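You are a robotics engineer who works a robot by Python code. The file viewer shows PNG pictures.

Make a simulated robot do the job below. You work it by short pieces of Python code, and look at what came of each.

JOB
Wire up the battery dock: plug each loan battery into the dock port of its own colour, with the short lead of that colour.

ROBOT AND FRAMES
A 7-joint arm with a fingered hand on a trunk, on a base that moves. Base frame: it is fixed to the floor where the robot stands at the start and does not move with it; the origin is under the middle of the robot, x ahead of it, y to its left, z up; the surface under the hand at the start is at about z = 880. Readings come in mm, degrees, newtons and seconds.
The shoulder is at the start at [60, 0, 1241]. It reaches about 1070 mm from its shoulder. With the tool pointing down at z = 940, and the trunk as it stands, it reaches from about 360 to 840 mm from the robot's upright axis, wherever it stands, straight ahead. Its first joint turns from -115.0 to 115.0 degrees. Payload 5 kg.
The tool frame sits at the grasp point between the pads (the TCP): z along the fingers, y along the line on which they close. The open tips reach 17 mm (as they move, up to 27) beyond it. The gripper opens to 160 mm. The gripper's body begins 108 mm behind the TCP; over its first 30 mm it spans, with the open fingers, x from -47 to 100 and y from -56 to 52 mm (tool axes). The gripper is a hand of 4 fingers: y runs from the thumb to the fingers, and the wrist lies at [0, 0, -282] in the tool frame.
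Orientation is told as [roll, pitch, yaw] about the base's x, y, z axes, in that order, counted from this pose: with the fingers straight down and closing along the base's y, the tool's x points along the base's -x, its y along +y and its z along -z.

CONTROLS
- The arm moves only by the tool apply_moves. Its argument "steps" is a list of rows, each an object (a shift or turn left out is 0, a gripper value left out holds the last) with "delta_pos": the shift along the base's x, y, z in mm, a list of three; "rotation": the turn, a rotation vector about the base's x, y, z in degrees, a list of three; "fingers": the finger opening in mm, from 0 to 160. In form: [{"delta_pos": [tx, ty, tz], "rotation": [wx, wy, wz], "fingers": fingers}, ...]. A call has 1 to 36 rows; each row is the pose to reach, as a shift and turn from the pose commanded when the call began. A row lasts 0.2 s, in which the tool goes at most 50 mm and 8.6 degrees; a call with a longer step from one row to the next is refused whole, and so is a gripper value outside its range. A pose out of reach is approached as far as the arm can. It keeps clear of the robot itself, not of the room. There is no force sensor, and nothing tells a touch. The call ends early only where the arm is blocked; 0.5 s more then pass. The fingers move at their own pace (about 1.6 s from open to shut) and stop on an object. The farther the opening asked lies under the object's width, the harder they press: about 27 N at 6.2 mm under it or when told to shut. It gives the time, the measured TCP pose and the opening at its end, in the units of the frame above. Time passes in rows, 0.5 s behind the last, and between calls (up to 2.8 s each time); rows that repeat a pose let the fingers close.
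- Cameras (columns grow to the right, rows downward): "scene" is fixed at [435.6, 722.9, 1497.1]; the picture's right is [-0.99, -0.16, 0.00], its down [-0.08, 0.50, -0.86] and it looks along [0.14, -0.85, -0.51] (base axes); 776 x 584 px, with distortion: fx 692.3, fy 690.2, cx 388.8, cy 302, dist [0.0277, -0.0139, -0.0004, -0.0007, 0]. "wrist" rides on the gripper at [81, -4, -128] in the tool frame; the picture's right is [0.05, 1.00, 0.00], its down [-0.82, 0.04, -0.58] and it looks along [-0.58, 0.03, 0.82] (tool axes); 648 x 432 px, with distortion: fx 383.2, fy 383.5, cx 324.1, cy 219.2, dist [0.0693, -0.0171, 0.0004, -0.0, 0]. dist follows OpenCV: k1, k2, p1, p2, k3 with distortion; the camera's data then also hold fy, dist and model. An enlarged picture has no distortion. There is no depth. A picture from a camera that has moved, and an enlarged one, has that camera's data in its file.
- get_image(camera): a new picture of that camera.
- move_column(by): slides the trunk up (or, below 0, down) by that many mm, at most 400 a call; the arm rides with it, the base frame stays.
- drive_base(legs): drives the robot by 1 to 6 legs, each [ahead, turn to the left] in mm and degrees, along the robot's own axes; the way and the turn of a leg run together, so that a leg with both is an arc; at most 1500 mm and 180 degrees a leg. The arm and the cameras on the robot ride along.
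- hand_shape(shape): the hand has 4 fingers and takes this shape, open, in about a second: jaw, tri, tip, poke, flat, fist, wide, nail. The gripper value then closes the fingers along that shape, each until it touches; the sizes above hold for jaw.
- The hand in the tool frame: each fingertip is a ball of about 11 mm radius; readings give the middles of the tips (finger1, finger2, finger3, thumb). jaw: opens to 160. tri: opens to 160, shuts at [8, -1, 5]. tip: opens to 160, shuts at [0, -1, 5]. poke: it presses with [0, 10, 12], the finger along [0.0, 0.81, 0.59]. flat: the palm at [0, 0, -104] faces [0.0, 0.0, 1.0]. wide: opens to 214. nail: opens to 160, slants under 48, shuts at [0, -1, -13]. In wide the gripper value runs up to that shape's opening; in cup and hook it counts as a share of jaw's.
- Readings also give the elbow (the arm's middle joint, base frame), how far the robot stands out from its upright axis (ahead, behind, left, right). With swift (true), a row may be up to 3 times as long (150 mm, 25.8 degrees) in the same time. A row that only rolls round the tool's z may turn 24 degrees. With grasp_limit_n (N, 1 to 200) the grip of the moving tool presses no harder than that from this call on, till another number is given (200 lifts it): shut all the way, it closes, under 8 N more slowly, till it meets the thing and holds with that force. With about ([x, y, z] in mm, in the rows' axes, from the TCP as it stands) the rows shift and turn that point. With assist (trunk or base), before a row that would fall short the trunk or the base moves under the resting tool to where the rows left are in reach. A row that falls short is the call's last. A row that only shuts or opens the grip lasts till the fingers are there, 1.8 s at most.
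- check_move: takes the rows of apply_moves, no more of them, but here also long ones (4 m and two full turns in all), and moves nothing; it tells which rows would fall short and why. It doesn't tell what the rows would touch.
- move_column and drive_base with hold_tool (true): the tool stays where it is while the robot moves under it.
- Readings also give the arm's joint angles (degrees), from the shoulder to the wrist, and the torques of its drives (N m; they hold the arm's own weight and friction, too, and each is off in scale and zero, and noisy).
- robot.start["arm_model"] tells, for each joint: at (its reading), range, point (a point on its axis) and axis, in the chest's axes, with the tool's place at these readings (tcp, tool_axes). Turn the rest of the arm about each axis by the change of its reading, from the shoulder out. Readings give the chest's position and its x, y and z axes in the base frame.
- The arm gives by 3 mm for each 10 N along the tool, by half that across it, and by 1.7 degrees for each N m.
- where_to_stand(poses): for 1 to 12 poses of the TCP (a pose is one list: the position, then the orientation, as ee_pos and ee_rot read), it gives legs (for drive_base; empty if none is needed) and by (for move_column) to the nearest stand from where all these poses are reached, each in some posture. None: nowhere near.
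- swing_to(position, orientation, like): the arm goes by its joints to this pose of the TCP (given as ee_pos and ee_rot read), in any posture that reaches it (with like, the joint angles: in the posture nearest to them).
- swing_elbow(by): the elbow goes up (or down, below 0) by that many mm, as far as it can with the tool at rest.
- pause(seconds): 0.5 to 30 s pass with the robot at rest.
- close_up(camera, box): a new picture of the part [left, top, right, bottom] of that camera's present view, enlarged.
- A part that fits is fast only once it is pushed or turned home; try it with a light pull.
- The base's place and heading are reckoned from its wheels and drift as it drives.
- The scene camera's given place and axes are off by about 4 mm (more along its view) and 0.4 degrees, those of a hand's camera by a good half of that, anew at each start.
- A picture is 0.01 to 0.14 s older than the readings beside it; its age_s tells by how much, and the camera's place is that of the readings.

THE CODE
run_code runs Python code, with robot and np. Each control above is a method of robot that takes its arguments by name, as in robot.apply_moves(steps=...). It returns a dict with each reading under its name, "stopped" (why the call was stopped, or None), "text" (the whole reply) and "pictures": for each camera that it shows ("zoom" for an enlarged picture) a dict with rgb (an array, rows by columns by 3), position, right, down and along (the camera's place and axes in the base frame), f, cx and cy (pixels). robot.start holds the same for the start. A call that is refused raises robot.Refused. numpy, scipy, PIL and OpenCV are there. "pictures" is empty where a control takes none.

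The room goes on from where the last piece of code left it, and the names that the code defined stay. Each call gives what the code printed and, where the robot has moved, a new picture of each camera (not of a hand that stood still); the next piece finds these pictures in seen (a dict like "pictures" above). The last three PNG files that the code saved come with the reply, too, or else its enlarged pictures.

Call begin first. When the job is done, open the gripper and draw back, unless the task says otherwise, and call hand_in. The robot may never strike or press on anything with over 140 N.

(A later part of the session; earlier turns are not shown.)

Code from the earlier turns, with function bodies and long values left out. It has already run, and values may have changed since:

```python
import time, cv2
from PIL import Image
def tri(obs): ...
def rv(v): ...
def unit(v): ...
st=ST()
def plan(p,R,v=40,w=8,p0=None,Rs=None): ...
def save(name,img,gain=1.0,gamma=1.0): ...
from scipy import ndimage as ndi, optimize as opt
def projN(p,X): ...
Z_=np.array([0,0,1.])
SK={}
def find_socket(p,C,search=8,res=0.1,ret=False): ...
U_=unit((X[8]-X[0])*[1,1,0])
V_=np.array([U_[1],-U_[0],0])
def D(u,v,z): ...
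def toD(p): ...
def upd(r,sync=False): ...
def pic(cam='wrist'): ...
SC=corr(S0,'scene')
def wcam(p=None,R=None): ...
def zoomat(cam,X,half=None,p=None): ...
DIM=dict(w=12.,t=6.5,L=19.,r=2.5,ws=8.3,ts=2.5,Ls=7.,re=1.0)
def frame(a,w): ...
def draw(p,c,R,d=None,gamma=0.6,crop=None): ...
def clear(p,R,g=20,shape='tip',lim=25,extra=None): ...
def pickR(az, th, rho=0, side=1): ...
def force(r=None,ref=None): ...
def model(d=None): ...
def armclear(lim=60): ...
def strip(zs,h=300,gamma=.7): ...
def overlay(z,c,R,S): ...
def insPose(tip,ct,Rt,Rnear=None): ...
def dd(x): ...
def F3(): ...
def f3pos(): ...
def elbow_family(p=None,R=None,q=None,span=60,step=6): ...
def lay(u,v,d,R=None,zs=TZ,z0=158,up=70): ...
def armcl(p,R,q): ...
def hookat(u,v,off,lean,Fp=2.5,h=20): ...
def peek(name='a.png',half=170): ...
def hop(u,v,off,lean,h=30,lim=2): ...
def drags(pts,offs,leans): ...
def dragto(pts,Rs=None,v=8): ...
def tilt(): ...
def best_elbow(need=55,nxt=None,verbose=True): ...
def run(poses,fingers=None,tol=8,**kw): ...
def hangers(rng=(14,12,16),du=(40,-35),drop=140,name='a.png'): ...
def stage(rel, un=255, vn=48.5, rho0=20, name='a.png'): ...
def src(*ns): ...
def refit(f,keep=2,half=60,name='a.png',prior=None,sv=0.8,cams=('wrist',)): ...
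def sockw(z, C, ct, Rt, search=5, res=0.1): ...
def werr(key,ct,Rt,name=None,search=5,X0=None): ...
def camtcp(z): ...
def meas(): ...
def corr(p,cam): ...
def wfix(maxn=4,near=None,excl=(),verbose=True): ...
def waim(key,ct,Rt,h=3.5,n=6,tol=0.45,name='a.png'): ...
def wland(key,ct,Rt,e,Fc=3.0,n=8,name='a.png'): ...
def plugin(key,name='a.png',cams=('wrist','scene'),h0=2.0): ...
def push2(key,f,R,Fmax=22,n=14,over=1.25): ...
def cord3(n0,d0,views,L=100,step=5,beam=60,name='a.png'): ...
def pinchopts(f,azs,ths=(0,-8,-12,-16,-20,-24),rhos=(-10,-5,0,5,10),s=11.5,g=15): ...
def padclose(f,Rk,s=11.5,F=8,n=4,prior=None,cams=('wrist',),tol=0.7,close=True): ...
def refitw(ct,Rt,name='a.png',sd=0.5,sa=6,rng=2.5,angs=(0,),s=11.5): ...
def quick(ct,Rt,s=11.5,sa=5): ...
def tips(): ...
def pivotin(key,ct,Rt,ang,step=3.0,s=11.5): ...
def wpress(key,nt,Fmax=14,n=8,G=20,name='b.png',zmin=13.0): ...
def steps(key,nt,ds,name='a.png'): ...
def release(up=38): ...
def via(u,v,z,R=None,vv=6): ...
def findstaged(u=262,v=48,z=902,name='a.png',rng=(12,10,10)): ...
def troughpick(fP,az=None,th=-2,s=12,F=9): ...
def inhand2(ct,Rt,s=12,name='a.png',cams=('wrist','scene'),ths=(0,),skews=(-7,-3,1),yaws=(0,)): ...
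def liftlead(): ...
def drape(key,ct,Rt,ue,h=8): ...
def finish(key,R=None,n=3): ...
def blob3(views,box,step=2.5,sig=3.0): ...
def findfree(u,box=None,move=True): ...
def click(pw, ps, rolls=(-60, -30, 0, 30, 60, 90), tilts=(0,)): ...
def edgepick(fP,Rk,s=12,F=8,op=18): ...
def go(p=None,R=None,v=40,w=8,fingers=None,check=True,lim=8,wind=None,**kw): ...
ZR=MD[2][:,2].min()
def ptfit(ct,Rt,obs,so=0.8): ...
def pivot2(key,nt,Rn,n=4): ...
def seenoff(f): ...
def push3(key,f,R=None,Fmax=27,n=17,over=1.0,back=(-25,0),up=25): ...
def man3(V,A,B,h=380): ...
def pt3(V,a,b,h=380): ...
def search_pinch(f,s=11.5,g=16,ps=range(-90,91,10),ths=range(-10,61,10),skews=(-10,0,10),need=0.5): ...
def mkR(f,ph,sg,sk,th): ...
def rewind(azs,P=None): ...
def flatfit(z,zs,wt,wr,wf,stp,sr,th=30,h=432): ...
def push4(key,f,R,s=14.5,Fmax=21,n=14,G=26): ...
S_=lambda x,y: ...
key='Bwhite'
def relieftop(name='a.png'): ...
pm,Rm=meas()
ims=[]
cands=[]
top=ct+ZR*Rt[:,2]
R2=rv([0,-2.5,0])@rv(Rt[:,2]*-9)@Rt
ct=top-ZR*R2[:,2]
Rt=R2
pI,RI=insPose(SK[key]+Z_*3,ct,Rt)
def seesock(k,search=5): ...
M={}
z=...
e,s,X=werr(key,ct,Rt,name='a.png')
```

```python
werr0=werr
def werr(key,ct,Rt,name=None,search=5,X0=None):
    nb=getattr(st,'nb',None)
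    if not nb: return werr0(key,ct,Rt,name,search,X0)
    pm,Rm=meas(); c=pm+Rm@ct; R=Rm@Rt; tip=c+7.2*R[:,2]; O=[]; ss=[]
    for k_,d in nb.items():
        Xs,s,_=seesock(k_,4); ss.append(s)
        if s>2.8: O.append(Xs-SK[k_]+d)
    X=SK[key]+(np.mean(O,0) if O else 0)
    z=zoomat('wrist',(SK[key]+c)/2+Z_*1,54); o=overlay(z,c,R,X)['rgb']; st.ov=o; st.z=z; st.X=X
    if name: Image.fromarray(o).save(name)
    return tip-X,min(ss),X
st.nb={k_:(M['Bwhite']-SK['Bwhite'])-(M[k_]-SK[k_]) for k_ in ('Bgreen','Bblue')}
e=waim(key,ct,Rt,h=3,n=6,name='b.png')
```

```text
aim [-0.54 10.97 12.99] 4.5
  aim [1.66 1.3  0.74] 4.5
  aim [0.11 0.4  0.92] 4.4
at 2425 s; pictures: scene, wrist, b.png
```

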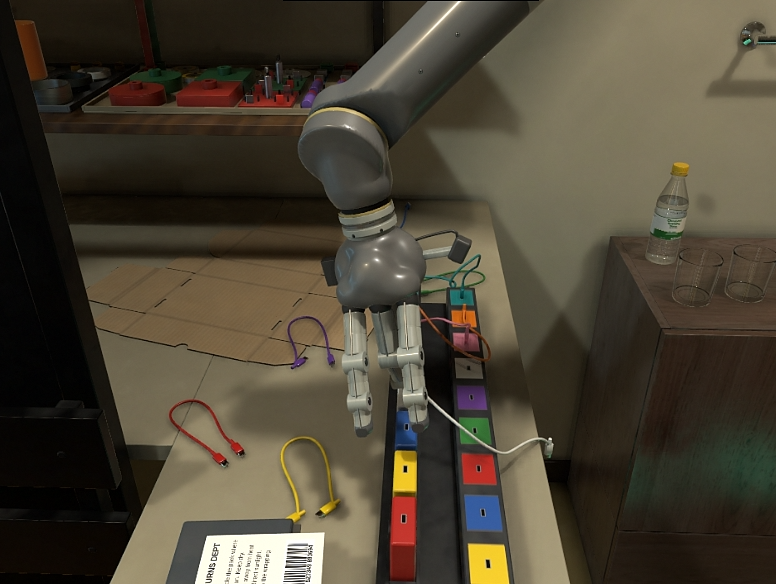

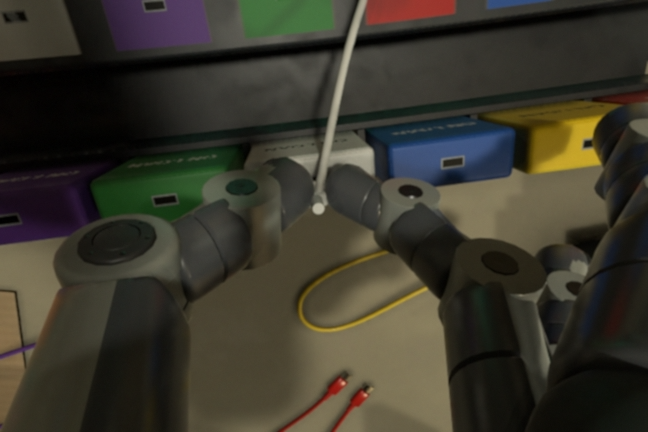

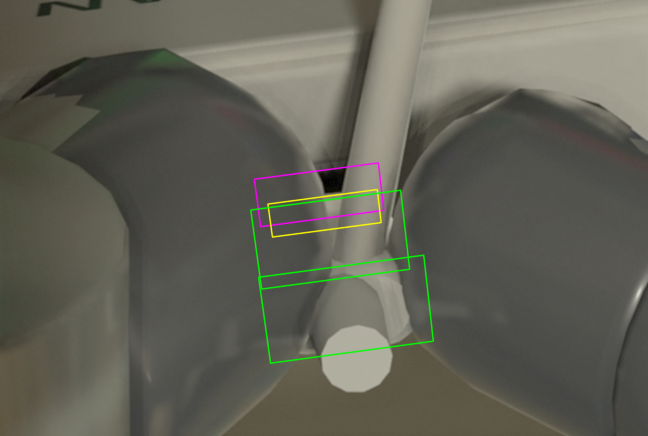

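```python
e=wland(key,ct,Rt,e,Fc=2.5)
```

```text
land [-0.72  1.33  2.56] F [0.1 0.2 1. ] 4.7
  land [0.09 0.44 1.06] F [-0.5 -0.2  1.9] 4.3
  land [ 0.2  -0.55  0.02] F [ 0.7 -0.5  3.9] 3.9
at 2427 s; pictures: scene, wrist, a.png
```

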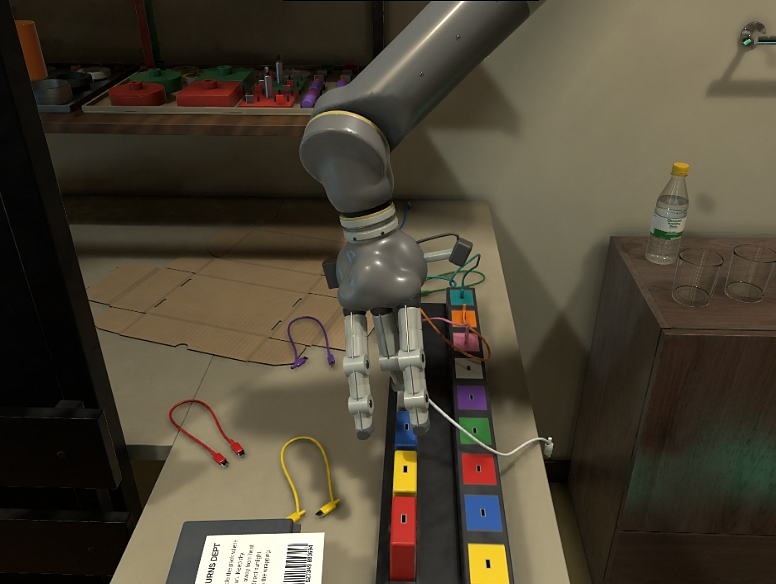

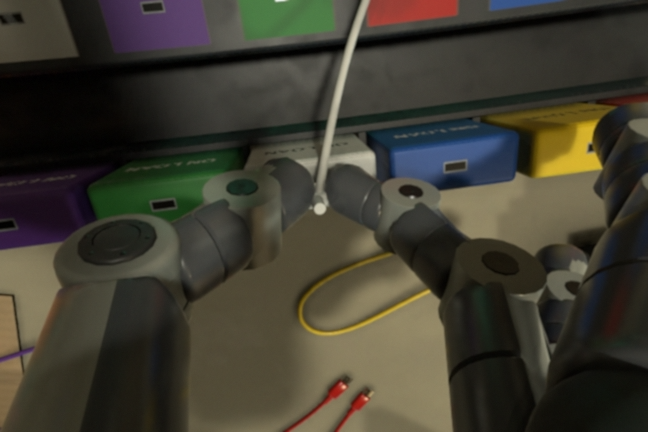

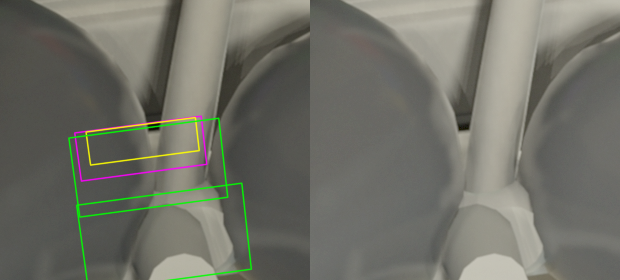

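```python
st.steer=0; wpress(key,ct-12*Rt[:,2],Fmax=12,n=6,zmin=12.5,G=14)
```

```text
press pinch-S [-0.7 -0.3 18.8] F [ 0.6 -1.6  5.6] 3.2
  press pinch-S [-0.7  0.  17.8] F [ 0.7 -1.5  7.4] 3.2
  press pinch-S [-0.4  0.1 17.3] F [ 0.6 -1.8  9.4] 3.4
  press pinch-S [-1.3  0.7 16. ] F [ 1.6 -2.2 11.6] 3.4
  press pinch-S [-0.8  0.9 15.7] F [ 1.  -2.1 12.2] 3.4
at 2430 s; pictures: scene, wrist, b.png
```

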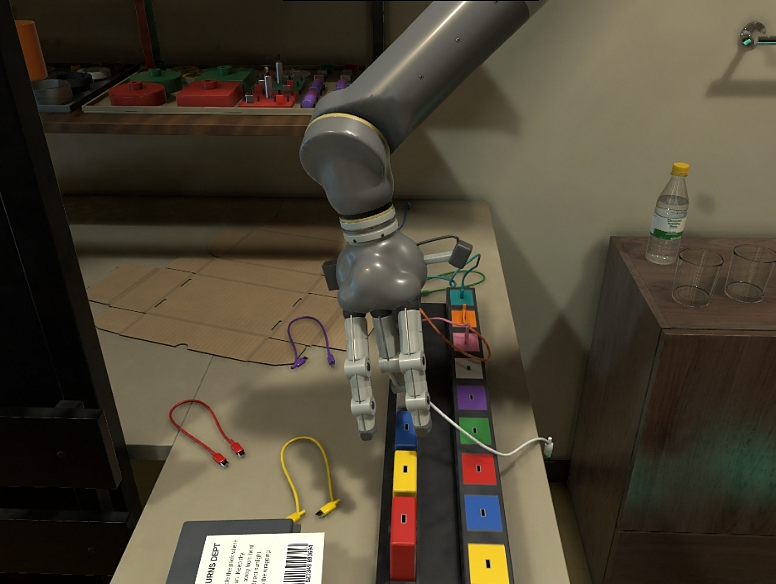

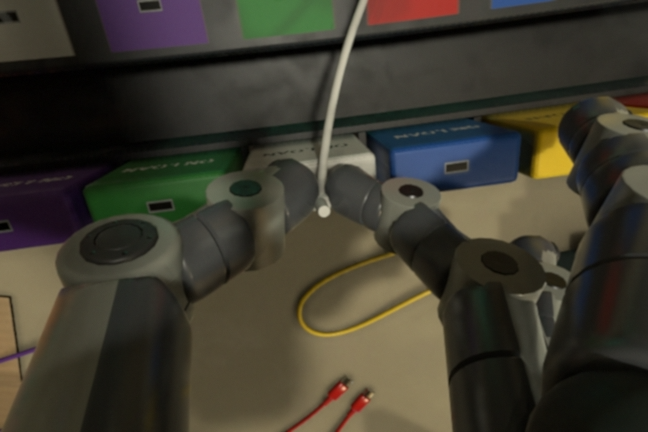

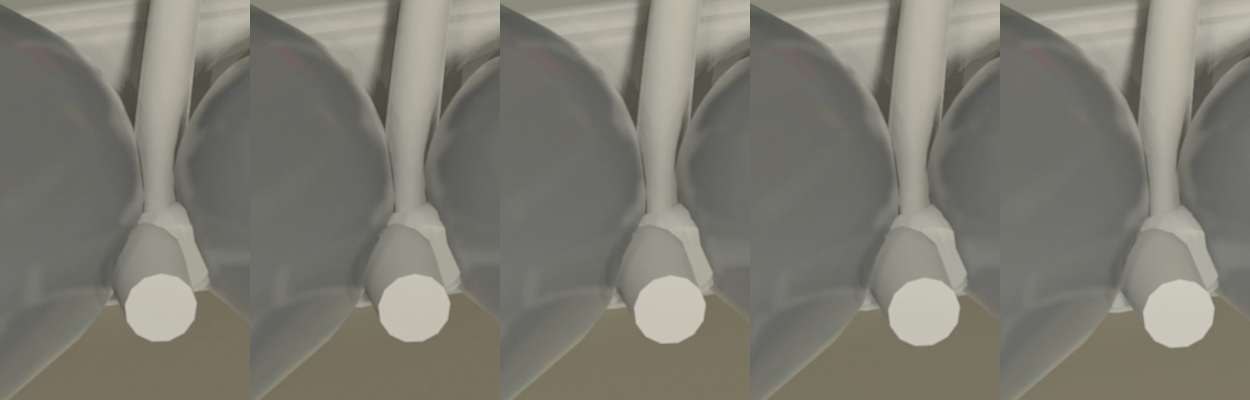

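```python
wpress(key,ct-12*Rt[:,2],Fmax=16,n=4,zmin=12.5,G=0)
zs=zoomat('scene',SK[key]+Z_*8,24); save('a.png',zs['rgb'],gamma=.55); print(st.last['fingertips'])
```

```text
press pinch-S [-0.5  1.8 13.8] F [ 1.6 -0.4  9.5] 3.4
  press pinch-S [-0.4  1.7 13.7] F [ 0.5  1.  11.1] 3.4
  press pinch-S [-0.4  1.1 13.8] F [ 0.8 -0.3 16.5] 3.6
[[29.8, 94.9, 3.7], [0.1, 10.5, 6.6], [-30.6, 94.5, 4.6], [-0.1, -11.9, 3.6]]
at 2432 s; pictures: scene, wrist, b.png, a.png
```

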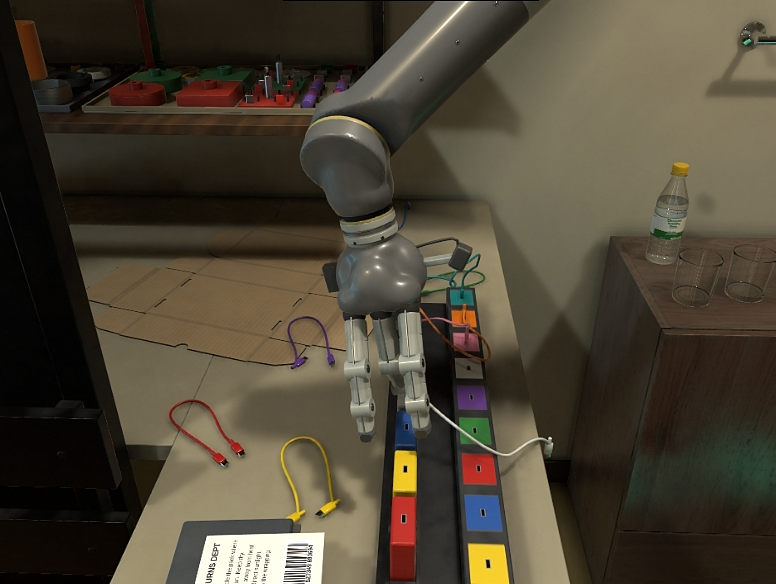

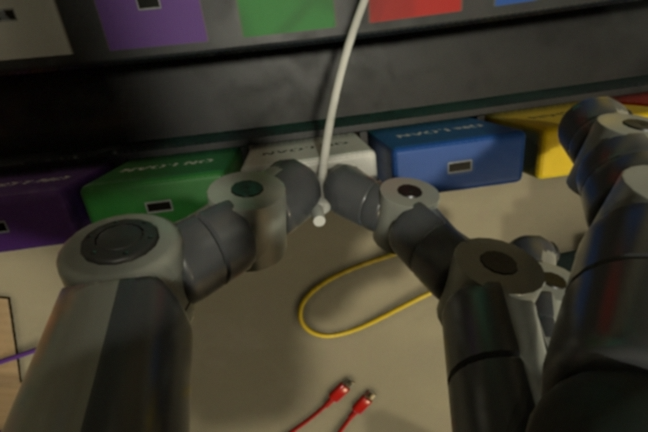

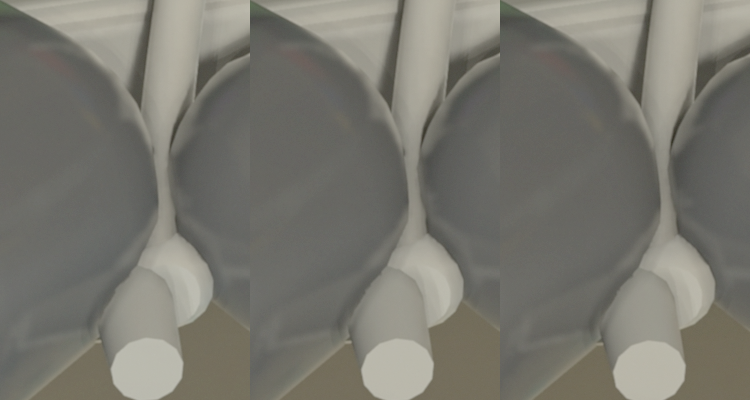

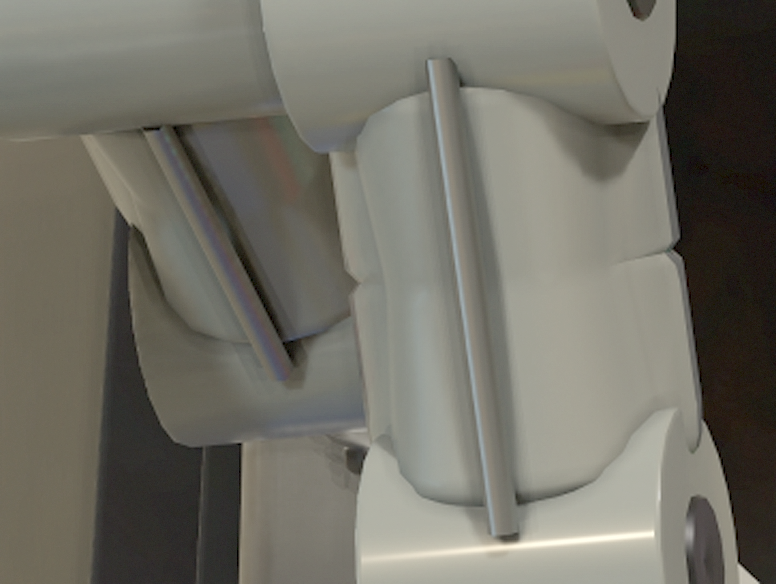

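```python
ims=[]
for i in range(7):
    run([(st.p+1.6*Z_,st.R)],tol=14); F=force(ref=st.ref); pm,Rm=meas(); nt=ct-12*Rt[:,2]; z=zoomat('wrist',pm+Rm@np.array([-2,-1,6]),54)
    print(dd(pm+Rm@nt-SK[key]).round(1),dd(F).round(1)); ims.append((255*(z['rgb'][20:436,220:450]/255.)**.5))
    if F[2]<-2.5: break
save('a.png',np.hstack(ims))
```

```text
[-0.5  1.1 13.8] [ 2.1 -0.4 14.1]
[-0.5  0.7 14. ] [2.1 0.3 9.5]
[ 0.1 -0.6 14.9] [1.3 1.  5.8]
[ 0.  -0.2 15.3] [1.8 0.5 3.6]
[-0.7 -0.3 16.2] [ 0.8 -0.6  1.4]
[-1.4  1.3 17.6] [ 1.  -0.3  0.7]
[-0.8  0.5 18.3] [ 0.4 -0.8  2.7]
at 2439 s; pictures: scene, wrist, a.png
```

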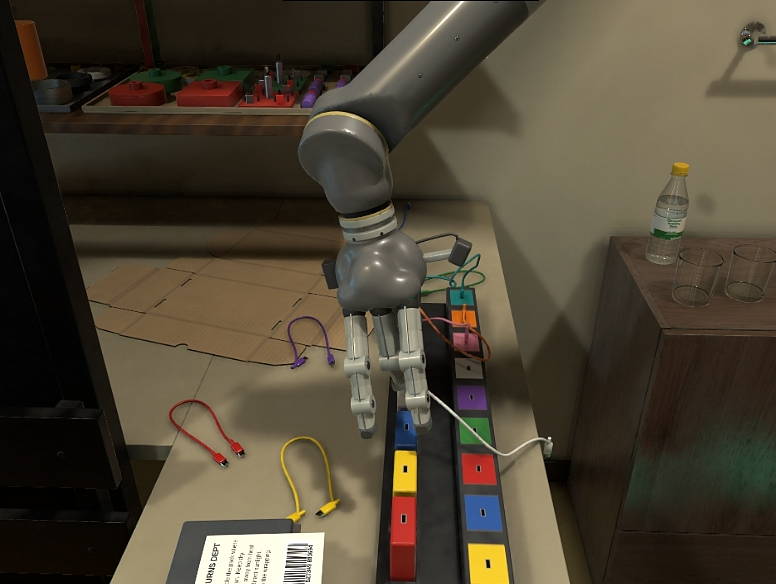

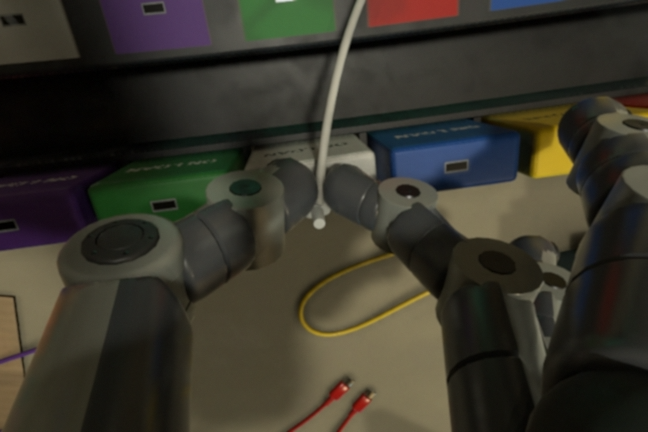

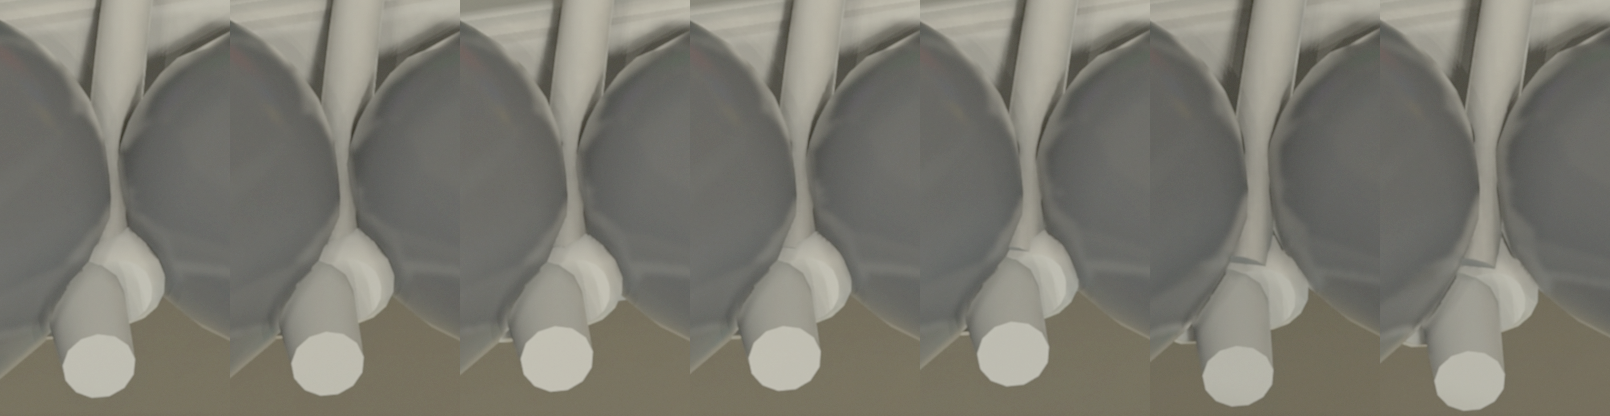

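```python
ims=[]; p0=st.p.copy()
for d in ((0,-3.5,-1),(3,-3.5,-1),(-3,-3.5,-1),(0,-3.5,-1)):
    run([(p0+d[0]*U_+d[1]*V_+d[2]*Z_,st.R)],tol=14); F=force(ref=st.ref); pm,Rm=meas(); z=zoomat('wrist',pm+Rm@np.array([-2,-1,6]),54)
    print(dd(pm+Rm@nt-SK[key]).round(1),dd(F).round(1),st.last['finger_gap']); ims.append((255*(z['rgb'][20:436,190:480]/255.)**.5))
save('a.png',np.hstack(ims))
```

```text
[-1.3 -3.3 20.1] [-0.6  0.5  3.9] 0.8
[-0.  -3.  19.3] [-1.8  0.7  3.9] 0.8
[-3.7 -3.5 18.6] [ 2.1 -1.   5.1] 0.7
[-2.1 -3.3 19.6] [0.  0.1 4. ] 0.7
at 2445 s; pictures: scene, wrist, a.png
```

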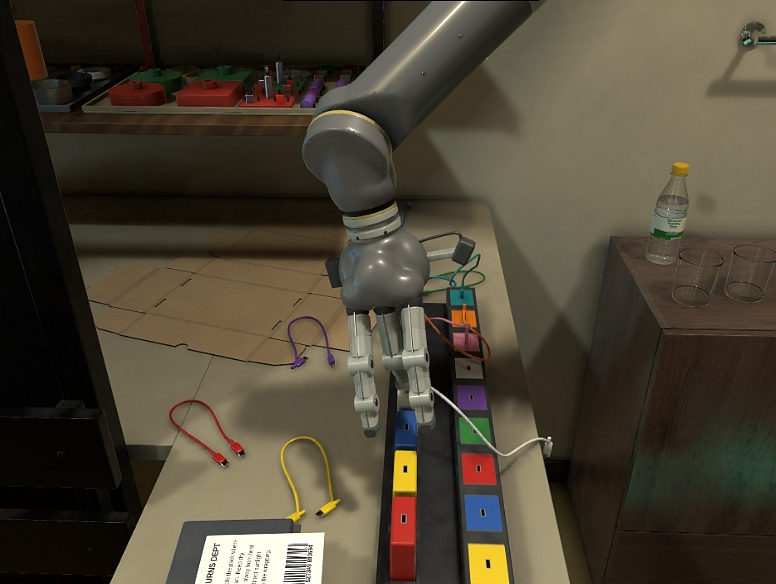

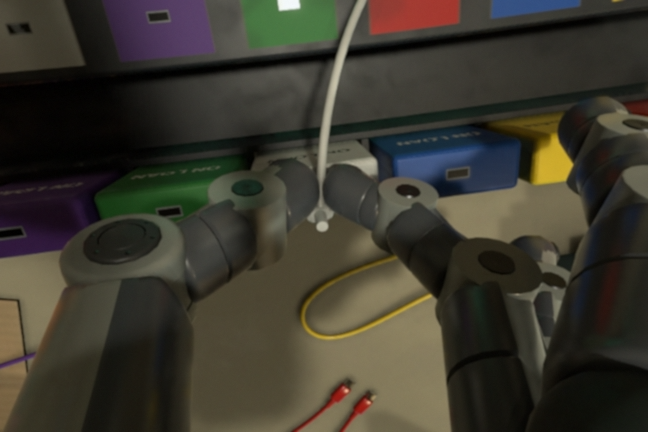

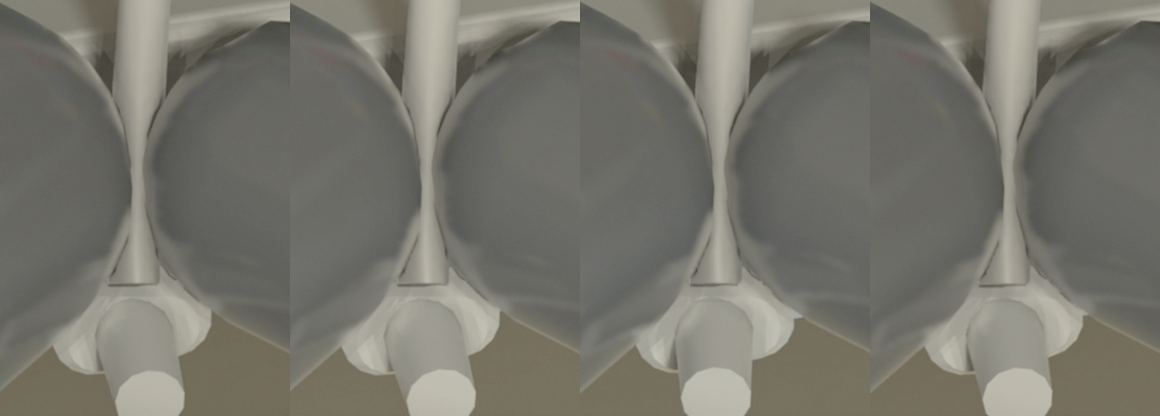

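```python
z=zoomat('wrist',pm+Rm@np.array([-6,-1,2]),54); pm,Rm=meas()
for k_ in ('Bblue','Bpurple'): Xs,s,_=seesock(k_); print(k_,dd(Xs-SK[k_]).round(2),round(s,1))
S=SK[key]; ims=[]
for h,tv in ((7.2,0),(5,5),(3,10),(7.2,10)):
    a=unit(-Z_-V_*np.tan(np.radians(tv))); c=S+dd([0,0,0])-Z_*(7.2-h)-7.2*a+U_*-0.8+V_*0.6; ims.append(draw(z,c,frame(a,U_))[:,190:480])
save('a.png',np.hstack(ims)); save('b.png',z['rgb'],gamma=.7); print(model(None)[2][:3],DIM)
```

```text
Bblue [-0.93  1.    0.  ] 3.3
Bpurple [-0.76  0.83  0.  ] 4.4
[[  2.65   0.   -16.5 ]
 [  2.45   1.01 -16.5 ]
 [  1.87   1.87 -16.5 ]] {'w': 10.9, 't': 6.0, 'L': 16.5, 'r': 2.8, 'ws': 8.1, 'ts': 2.6, 'Ls': 7.2, 're': 0.8}
at 2445 s; pictures: a.png, b.png
```

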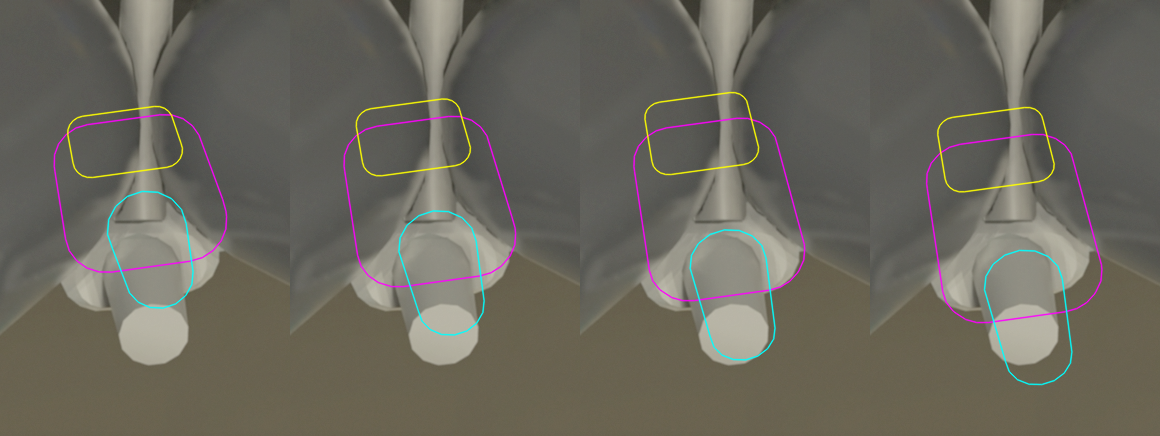

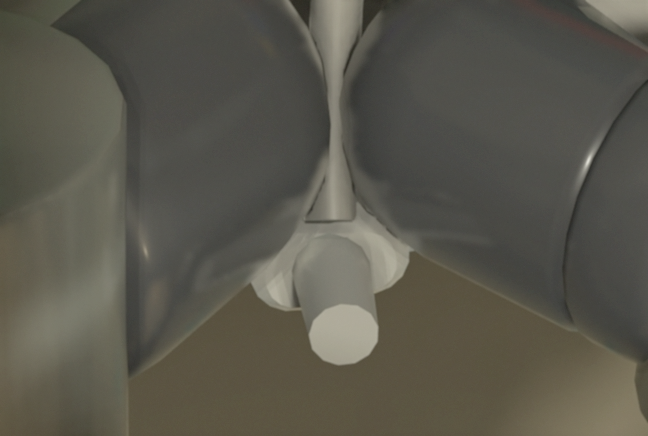

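```python
ims=[]; p0=st.p.copy(); r0=st.last
for dv in (-2,-4,-6,-8):
    run([(p0+dv*V_,st.R)],tol=14); F=force(ref=r0); pm,Rm=meas(); z=zoomat('wrist',pm+Rm@np.array([-6,-1,2]),54)
    print(dd(pm+Rm@nt-SK[key]).round(1),dd(F).round(1),st.last['finger_gap'])
    a=-Z_; c=S-Z_*4.2-7.2*a+U_*-0.8+V_*0.8; ims.append(draw(z,c,frame(a,U_))[:,190:480])
    if dd(F)[1]>3: break
save('a.png',np.hstack(ims))
```

```text
[-2.5 -5.8 19.4] [-0.   0.8 -0.6] 0.7
[-1.7 -7.5 19.6] [ 0.2  0.3 -0.3] 0.7
[-2.2 -8.3 19. ] [-0.1 -0.3  1.5] 0.7
[ -1.2 -10.7  19.1] [ 0.1  0.4 -0.4] 0.7
at 2448 s; pictures: scene, wrist, a.png
```

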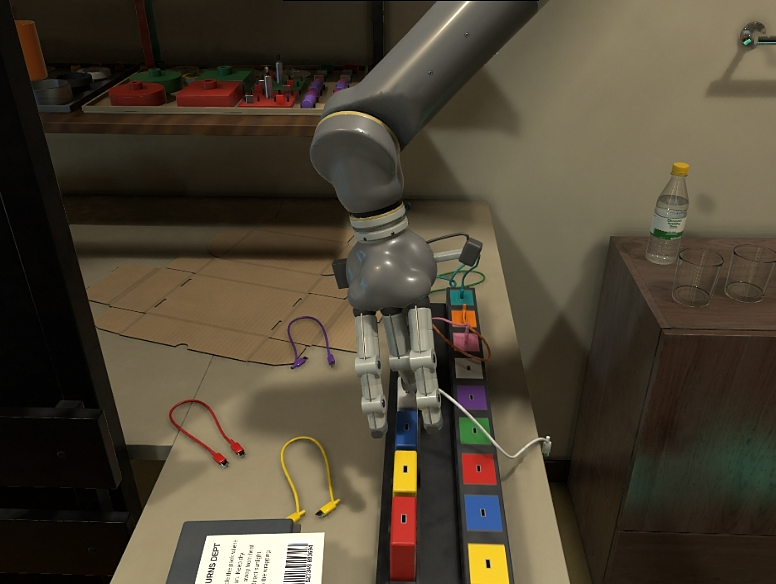

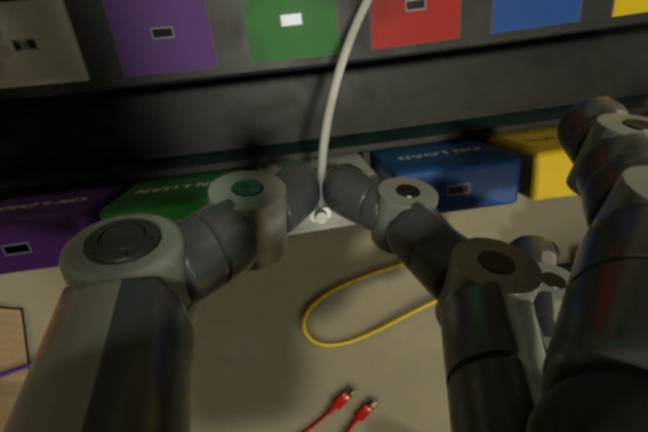

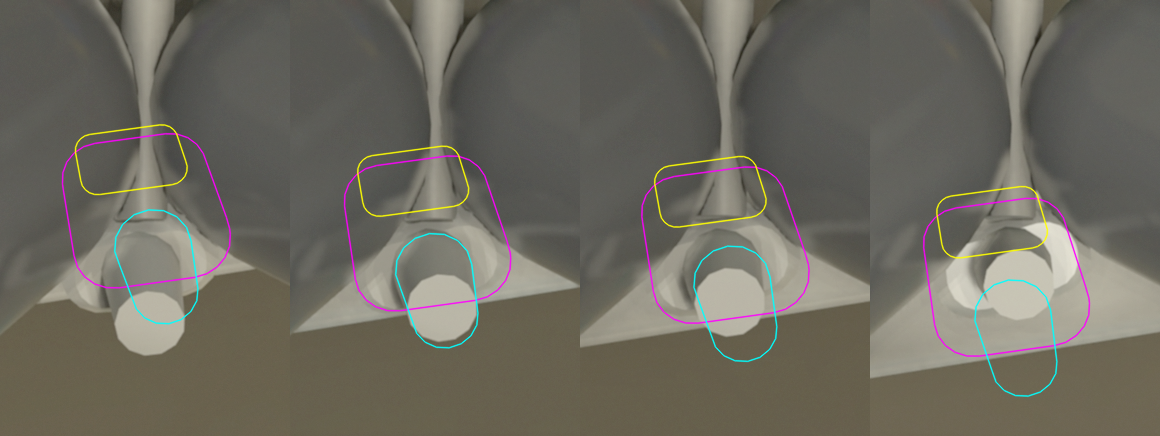

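```python
ims=[]
Q=rv(Z_*(-5 if dd(rv(Z_*-5)@U_)[1]>0 else 5)); p1=p0-3.3*V_+0.5*U_; piv=S+(st.p-meas()[0])
run([(piv+Q@(p1-piv),Q@st.R)],tol=14); r0=st.last
for i in range(6):
    if i: run([(st.p-1.3*Z_,st.R)],tol=14)
    F=force(ref=r0); pm,Rm=meas(); z=zoomat('wrist',pm+Rm@np.array([-6,-1,2]),54)
    print(dd(pm+Rm@nt-SK[key]).round(1),dd(F).round(1),st.last['finger_gap'])
    a=-Z_; c=S-Z_*4.2-7.2*a+U_*-0.8+V_*0.8; ims.append(draw(z,c,frame(a,U_))[:,210:460])
    if dd(F)[2]>5: break
save('a.png',np.hstack(ims))
```

```text
[-0.6 -7.6 19. ] [0. 0. 0.] 0.7
[-0.8 -7.2 18.6] [ 0.1 -1.2  2.7] 0.7
[-0.5 -6.4 17.7] [-0.3 -1.6  4.5] 0.7
[-0.6 -7.1 16.9] [ 0.1 -0.5  3.9] 0.8
[-0.5 -8.1 16.2] [ 0.3 -1.7  5.5] 0.8
at 2451 s; pictures: scene, wrist, a.png
```

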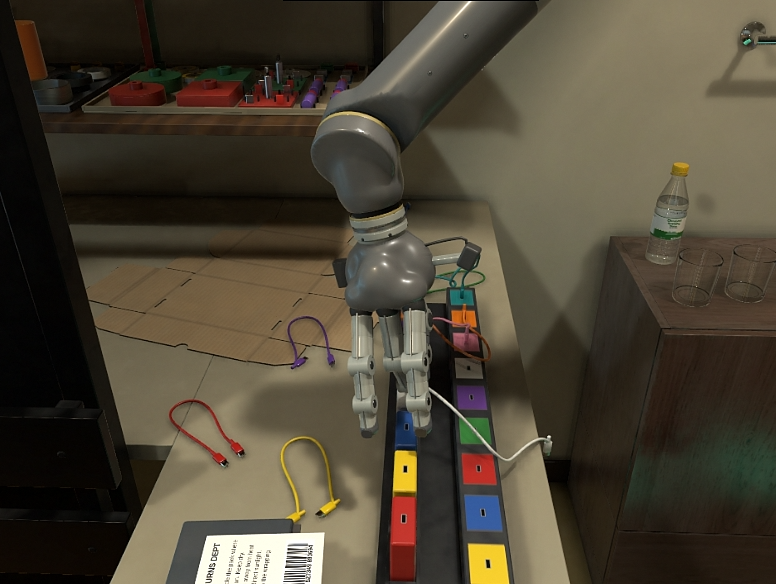

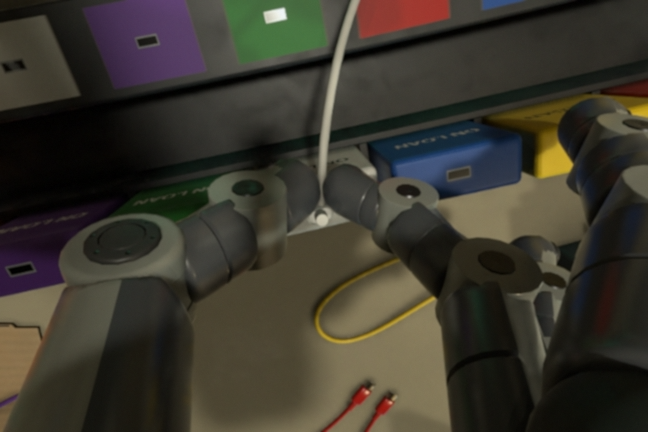

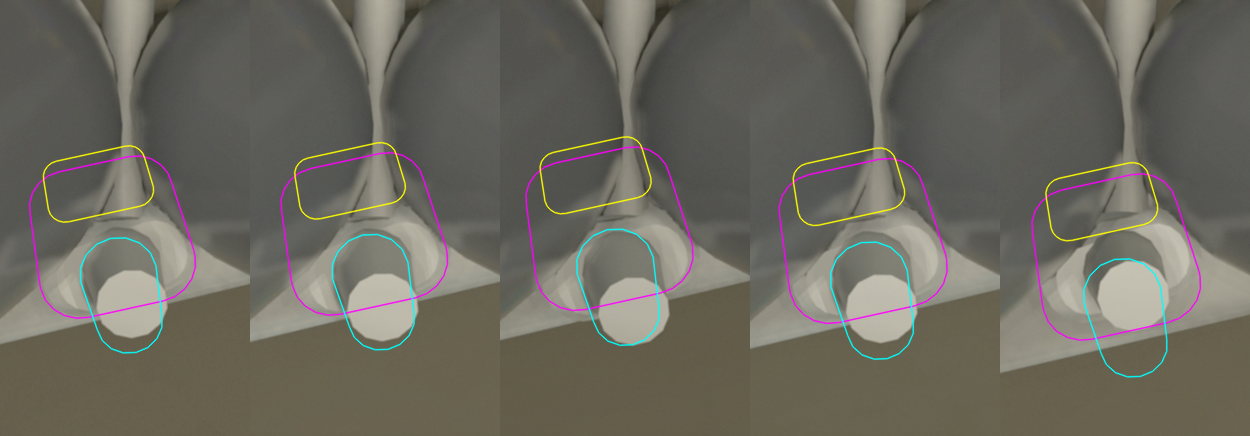

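```python
ims=[]; run([(st.p+1.5*V_,st.R)],tol=14)
for i in range(5):
    if i: run([(st.p-1.2*Z_,st.R)],tol=14)
    F=force(ref=r0); pm,Rm=meas(); z=zoomat('wrist',pm+Rm@np.array([-6,-1,2]),54); e=dd(pm+Rm@nt-SK[key])
    print(e.round(1),dd(F).round(1),st.last['finger_gap'])
    a=-Z_; c=S-Z_*4.2-7.2*a+U_*-0.8+V_*0.8; ims.append(draw(z,c,frame(a,U_))[:,210:460])
    if dd(F)[2]>10 or e[2]<13.9: break
save('a.png',np.hstack(ims))
```

```text
[-1.2 -6.9 16.6] [ 1.4 -3.6  7.2] 0.8
[-1.3 -7.2 16.3] [ 1.9 -2.8  6.9] 0.8
[-0.1 -6.7 15.3] [ 1.9 -3.2  7.1] 1.1
[ 0.  -6.8 15.1] [ 0.5 -3.   9.7] 1.1
[-0.3 -6.7 14.2] [ 0.4 -2.7 10.7] 1.4
at 2453 s; pictures: scene, wrist, a.png
```

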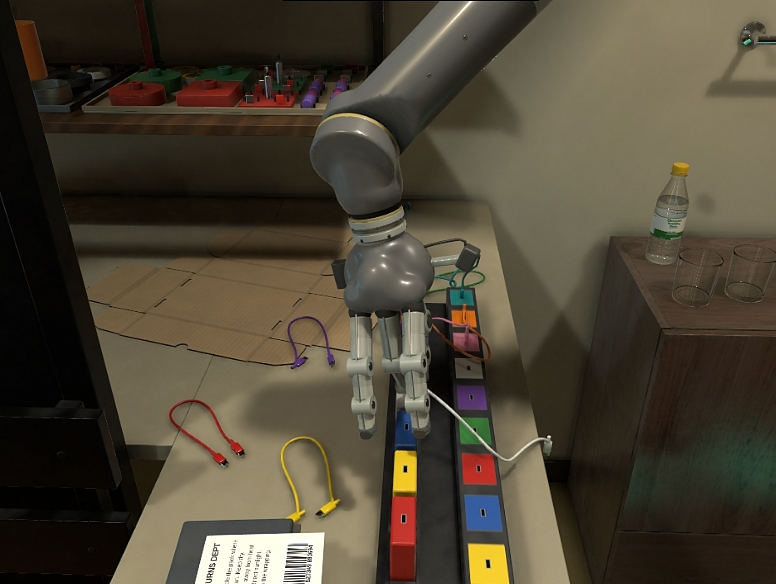

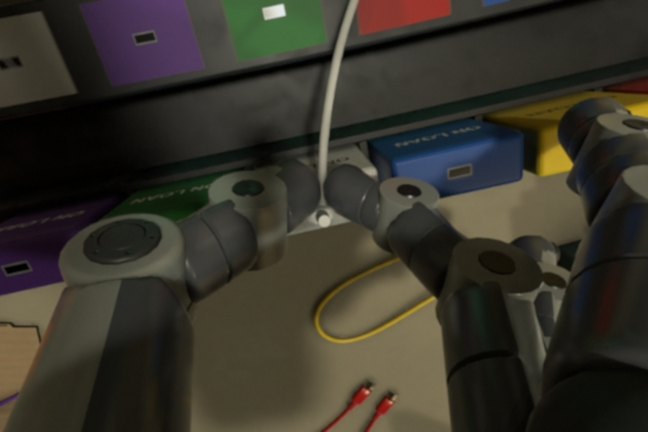

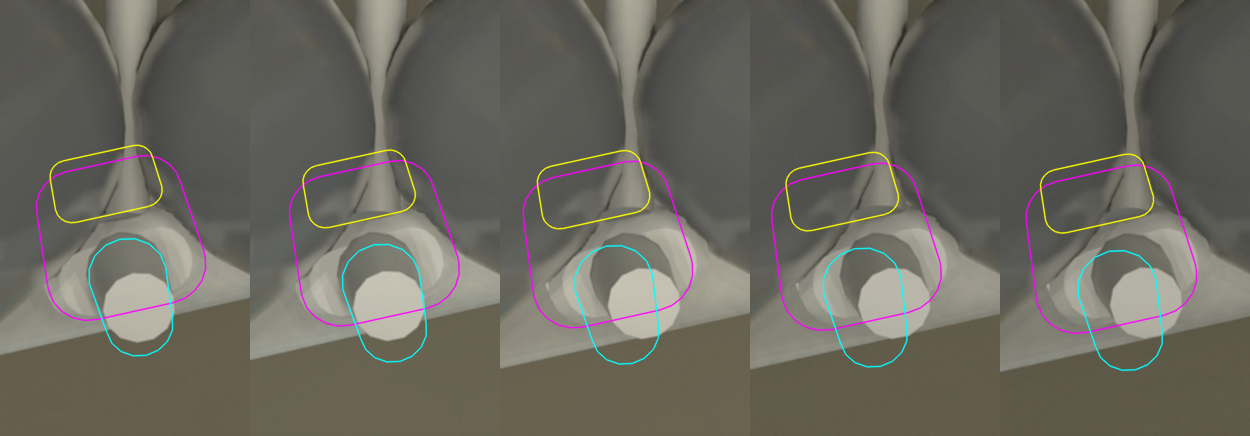

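```python
def disc(z,X,name=None):
    # the relief's bright top: centre and diameter in px
    u,v=projN(z,X)[0]; g=ndi.gaussian_filter(z['rgb'].astype(float).mean(2),0.7); return g,u,v
pm,Rm=meas(); z=zoomat('wrist',pm+Rm@np.array([-6,-1,-6]),54); zs=zoomat('scene',S+Z_*20,30)
save('a.png',strip([z,zs],520),gamma=.6); print(z['f'],z['rgb'].shape, model(None)[2][-3:])
```

```text
2303.0 (436, 648, 3) [[  0.82  -1.99 -25.7 ]
 [  1.52  -1.52 -25.7 ]
 [  1.99  -0.82 -25.7 ]]
at 2453 s; pictures: a.png
```

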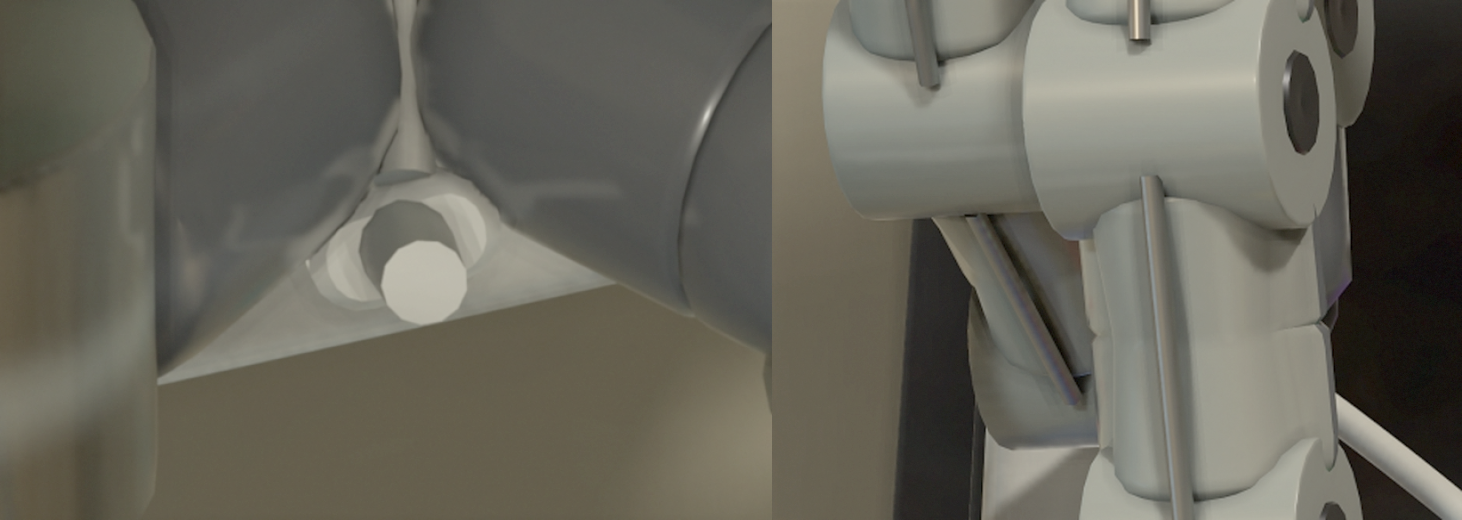

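```python
def topdisc(z,uv0,r0=35):
    g=ndi.gaussian_filter(z['rgb'].astype(float).mean(2),0.6); c=np.array(uv0,float)
    for it in range(3):
        P=[]
        for a in np.radians(np.arange(0,360,5)):
            rr=np.arange(r0-9,r0+9,0.1); d=np.array([np.cos(a),np.sin(a)]); pr=ndi.map_coordinates(g,[c[1]+rr*d[1],c[0]+rr*d[0]],order=1); P.append(c+d*rr[np.argmin(np.gradient(pr))])
        P=np.array(P); (x,y),(a,b),an=cv2.fitEllipse(P.astype(np.float32)); c=np.array([x,y])
    return c,a,b
c_,a_,b_=topdisc(z,(424/1.193,282/1.193)); print(c_,a_,b_)
def rayat(p,uv,depth): return np.array(p['position'])+depth*(np.array(p['along'])+(uv[0]-p['cx'])/p['f']*np.array(p['right'])+(uv[1]-p['cy'])/p['f']*np.array(p['down']))
for d in (4.3,4.39): X=rayat(z,c_,d*z['f']/b_); print(d,dd(X-S))
# calibration on the teal / orange plugs is not in view; use the picture before the pinch
zp=st.zpre; fp=st.fp; u0=projN(zp,fp['c']+fp['offs'][0]+ZR*fp['R'][:,2])[0]; c2,a2,b2=topdisc(zp,u0); dep=np.dot(fp['c']+fp['offs'][0]+ZR*fp['R'][:,2]-zp['position'],zp['along']); print(u0,c2,a2,b2,b2*dep/zp['f'])
```

```text
[355.81 236.52] 70.10124969482422 71.5327377319336
4.3 [ 0.68 -3.55 34.24]
4.39 [ 0.72 -2.47 31.55]
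[321.49 338.16] [322.61 333.39] 69.3510513305664 77.415771484375 4.810361029173724
at 2453 s; pictures: none, as the robot has not moved
```

```python
st.nb=None
run(plan(st.p+Z_*12,st.R,v=3),tol=20); run(plan(st.p+Z_*30,st.R,v=8),tol=20)
go(D(90,0,1120),pickR(180,4,0),v=12,w=4); go(D(150,-30,1200),pickR(170,0,0),v=12,w=4); upd(robot.pause(seconds=1))
pm,Rm=meas(); z=zoomat('wrist',pm+Rm@np.array([-4,-1,6]),54); zs=zoomat('scene',pm-Z_*8,24); save('a.png',strip([z,zs],400),gamma=.6); print(st.last['finger_gap'])
```

```text
1.1
at 2465 s; pictures: scene, wrist, a.png
```

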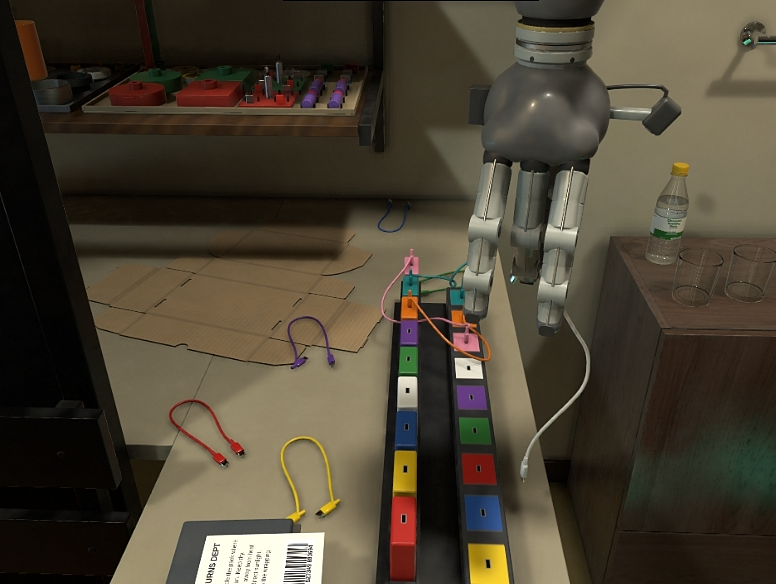

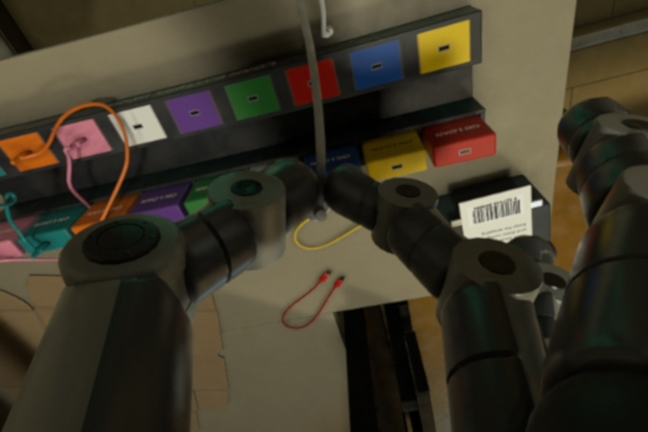

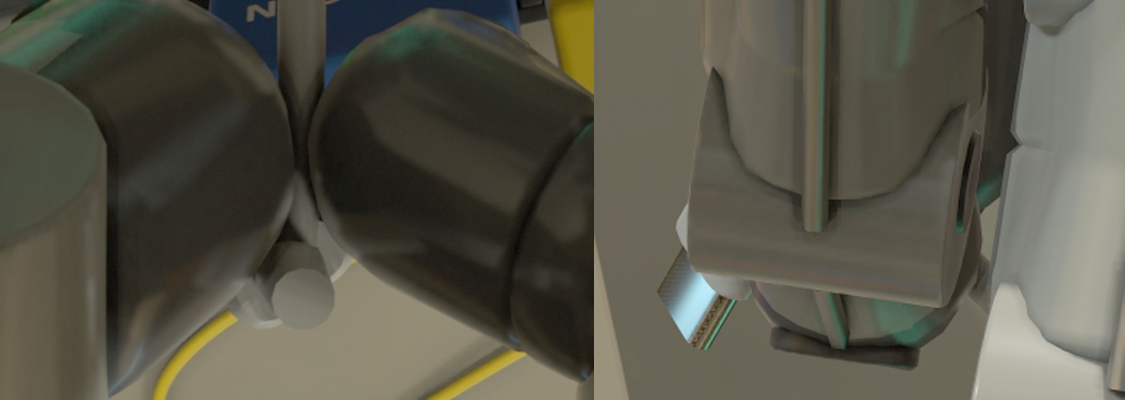

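```python
X,e=tri([(wcam(),328,33),(SC,525,470)]); rel=toD(X)-toD(meas()[0]); print(toD(X),e,rel)
go(D(300,10,1200),pickR(187,0,0),v=14,w=4); go(D(345,45,1190),v=10); upd(robot.pause(seconds=1.5)); armclear()
```

```text
[158.91 -45.84 947.73] [1.69, 1.69] [   9.    -17.62 -252.48]
clear [] elbow [ 139.79 -252.5  1630.  ]
at 2474 s; pictures: scene, wrist
```

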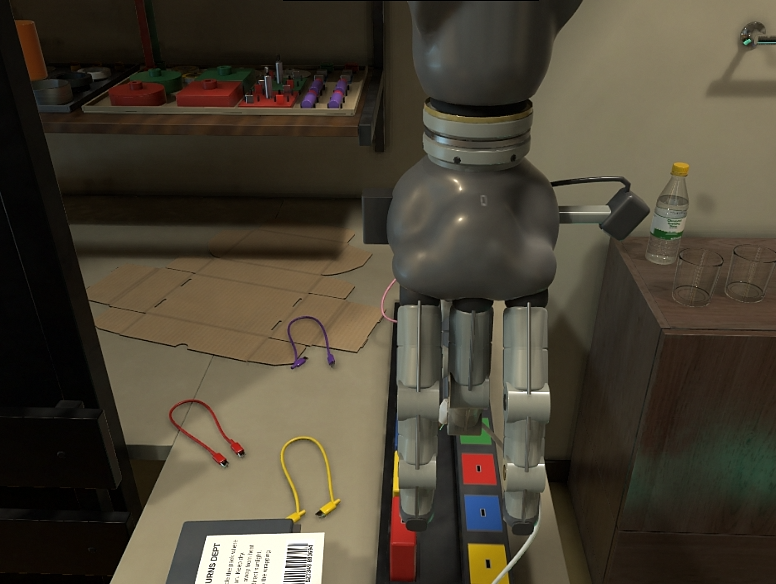

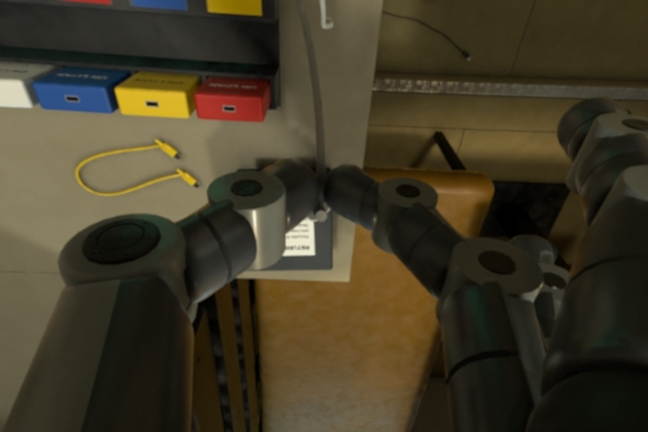

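```python
for P_ in ((336,65,1152),(336,25,1105),(330,-25,1045),(305,-45,1005),(270,-15,985),(256,40,985)): go(D(*P_),v=10)
pw=pic('wrist'); save('a.png',pw['rgb'],gamma=.6)
```

```text
at 2486 s; pictures: scene, wrist, a.png
```

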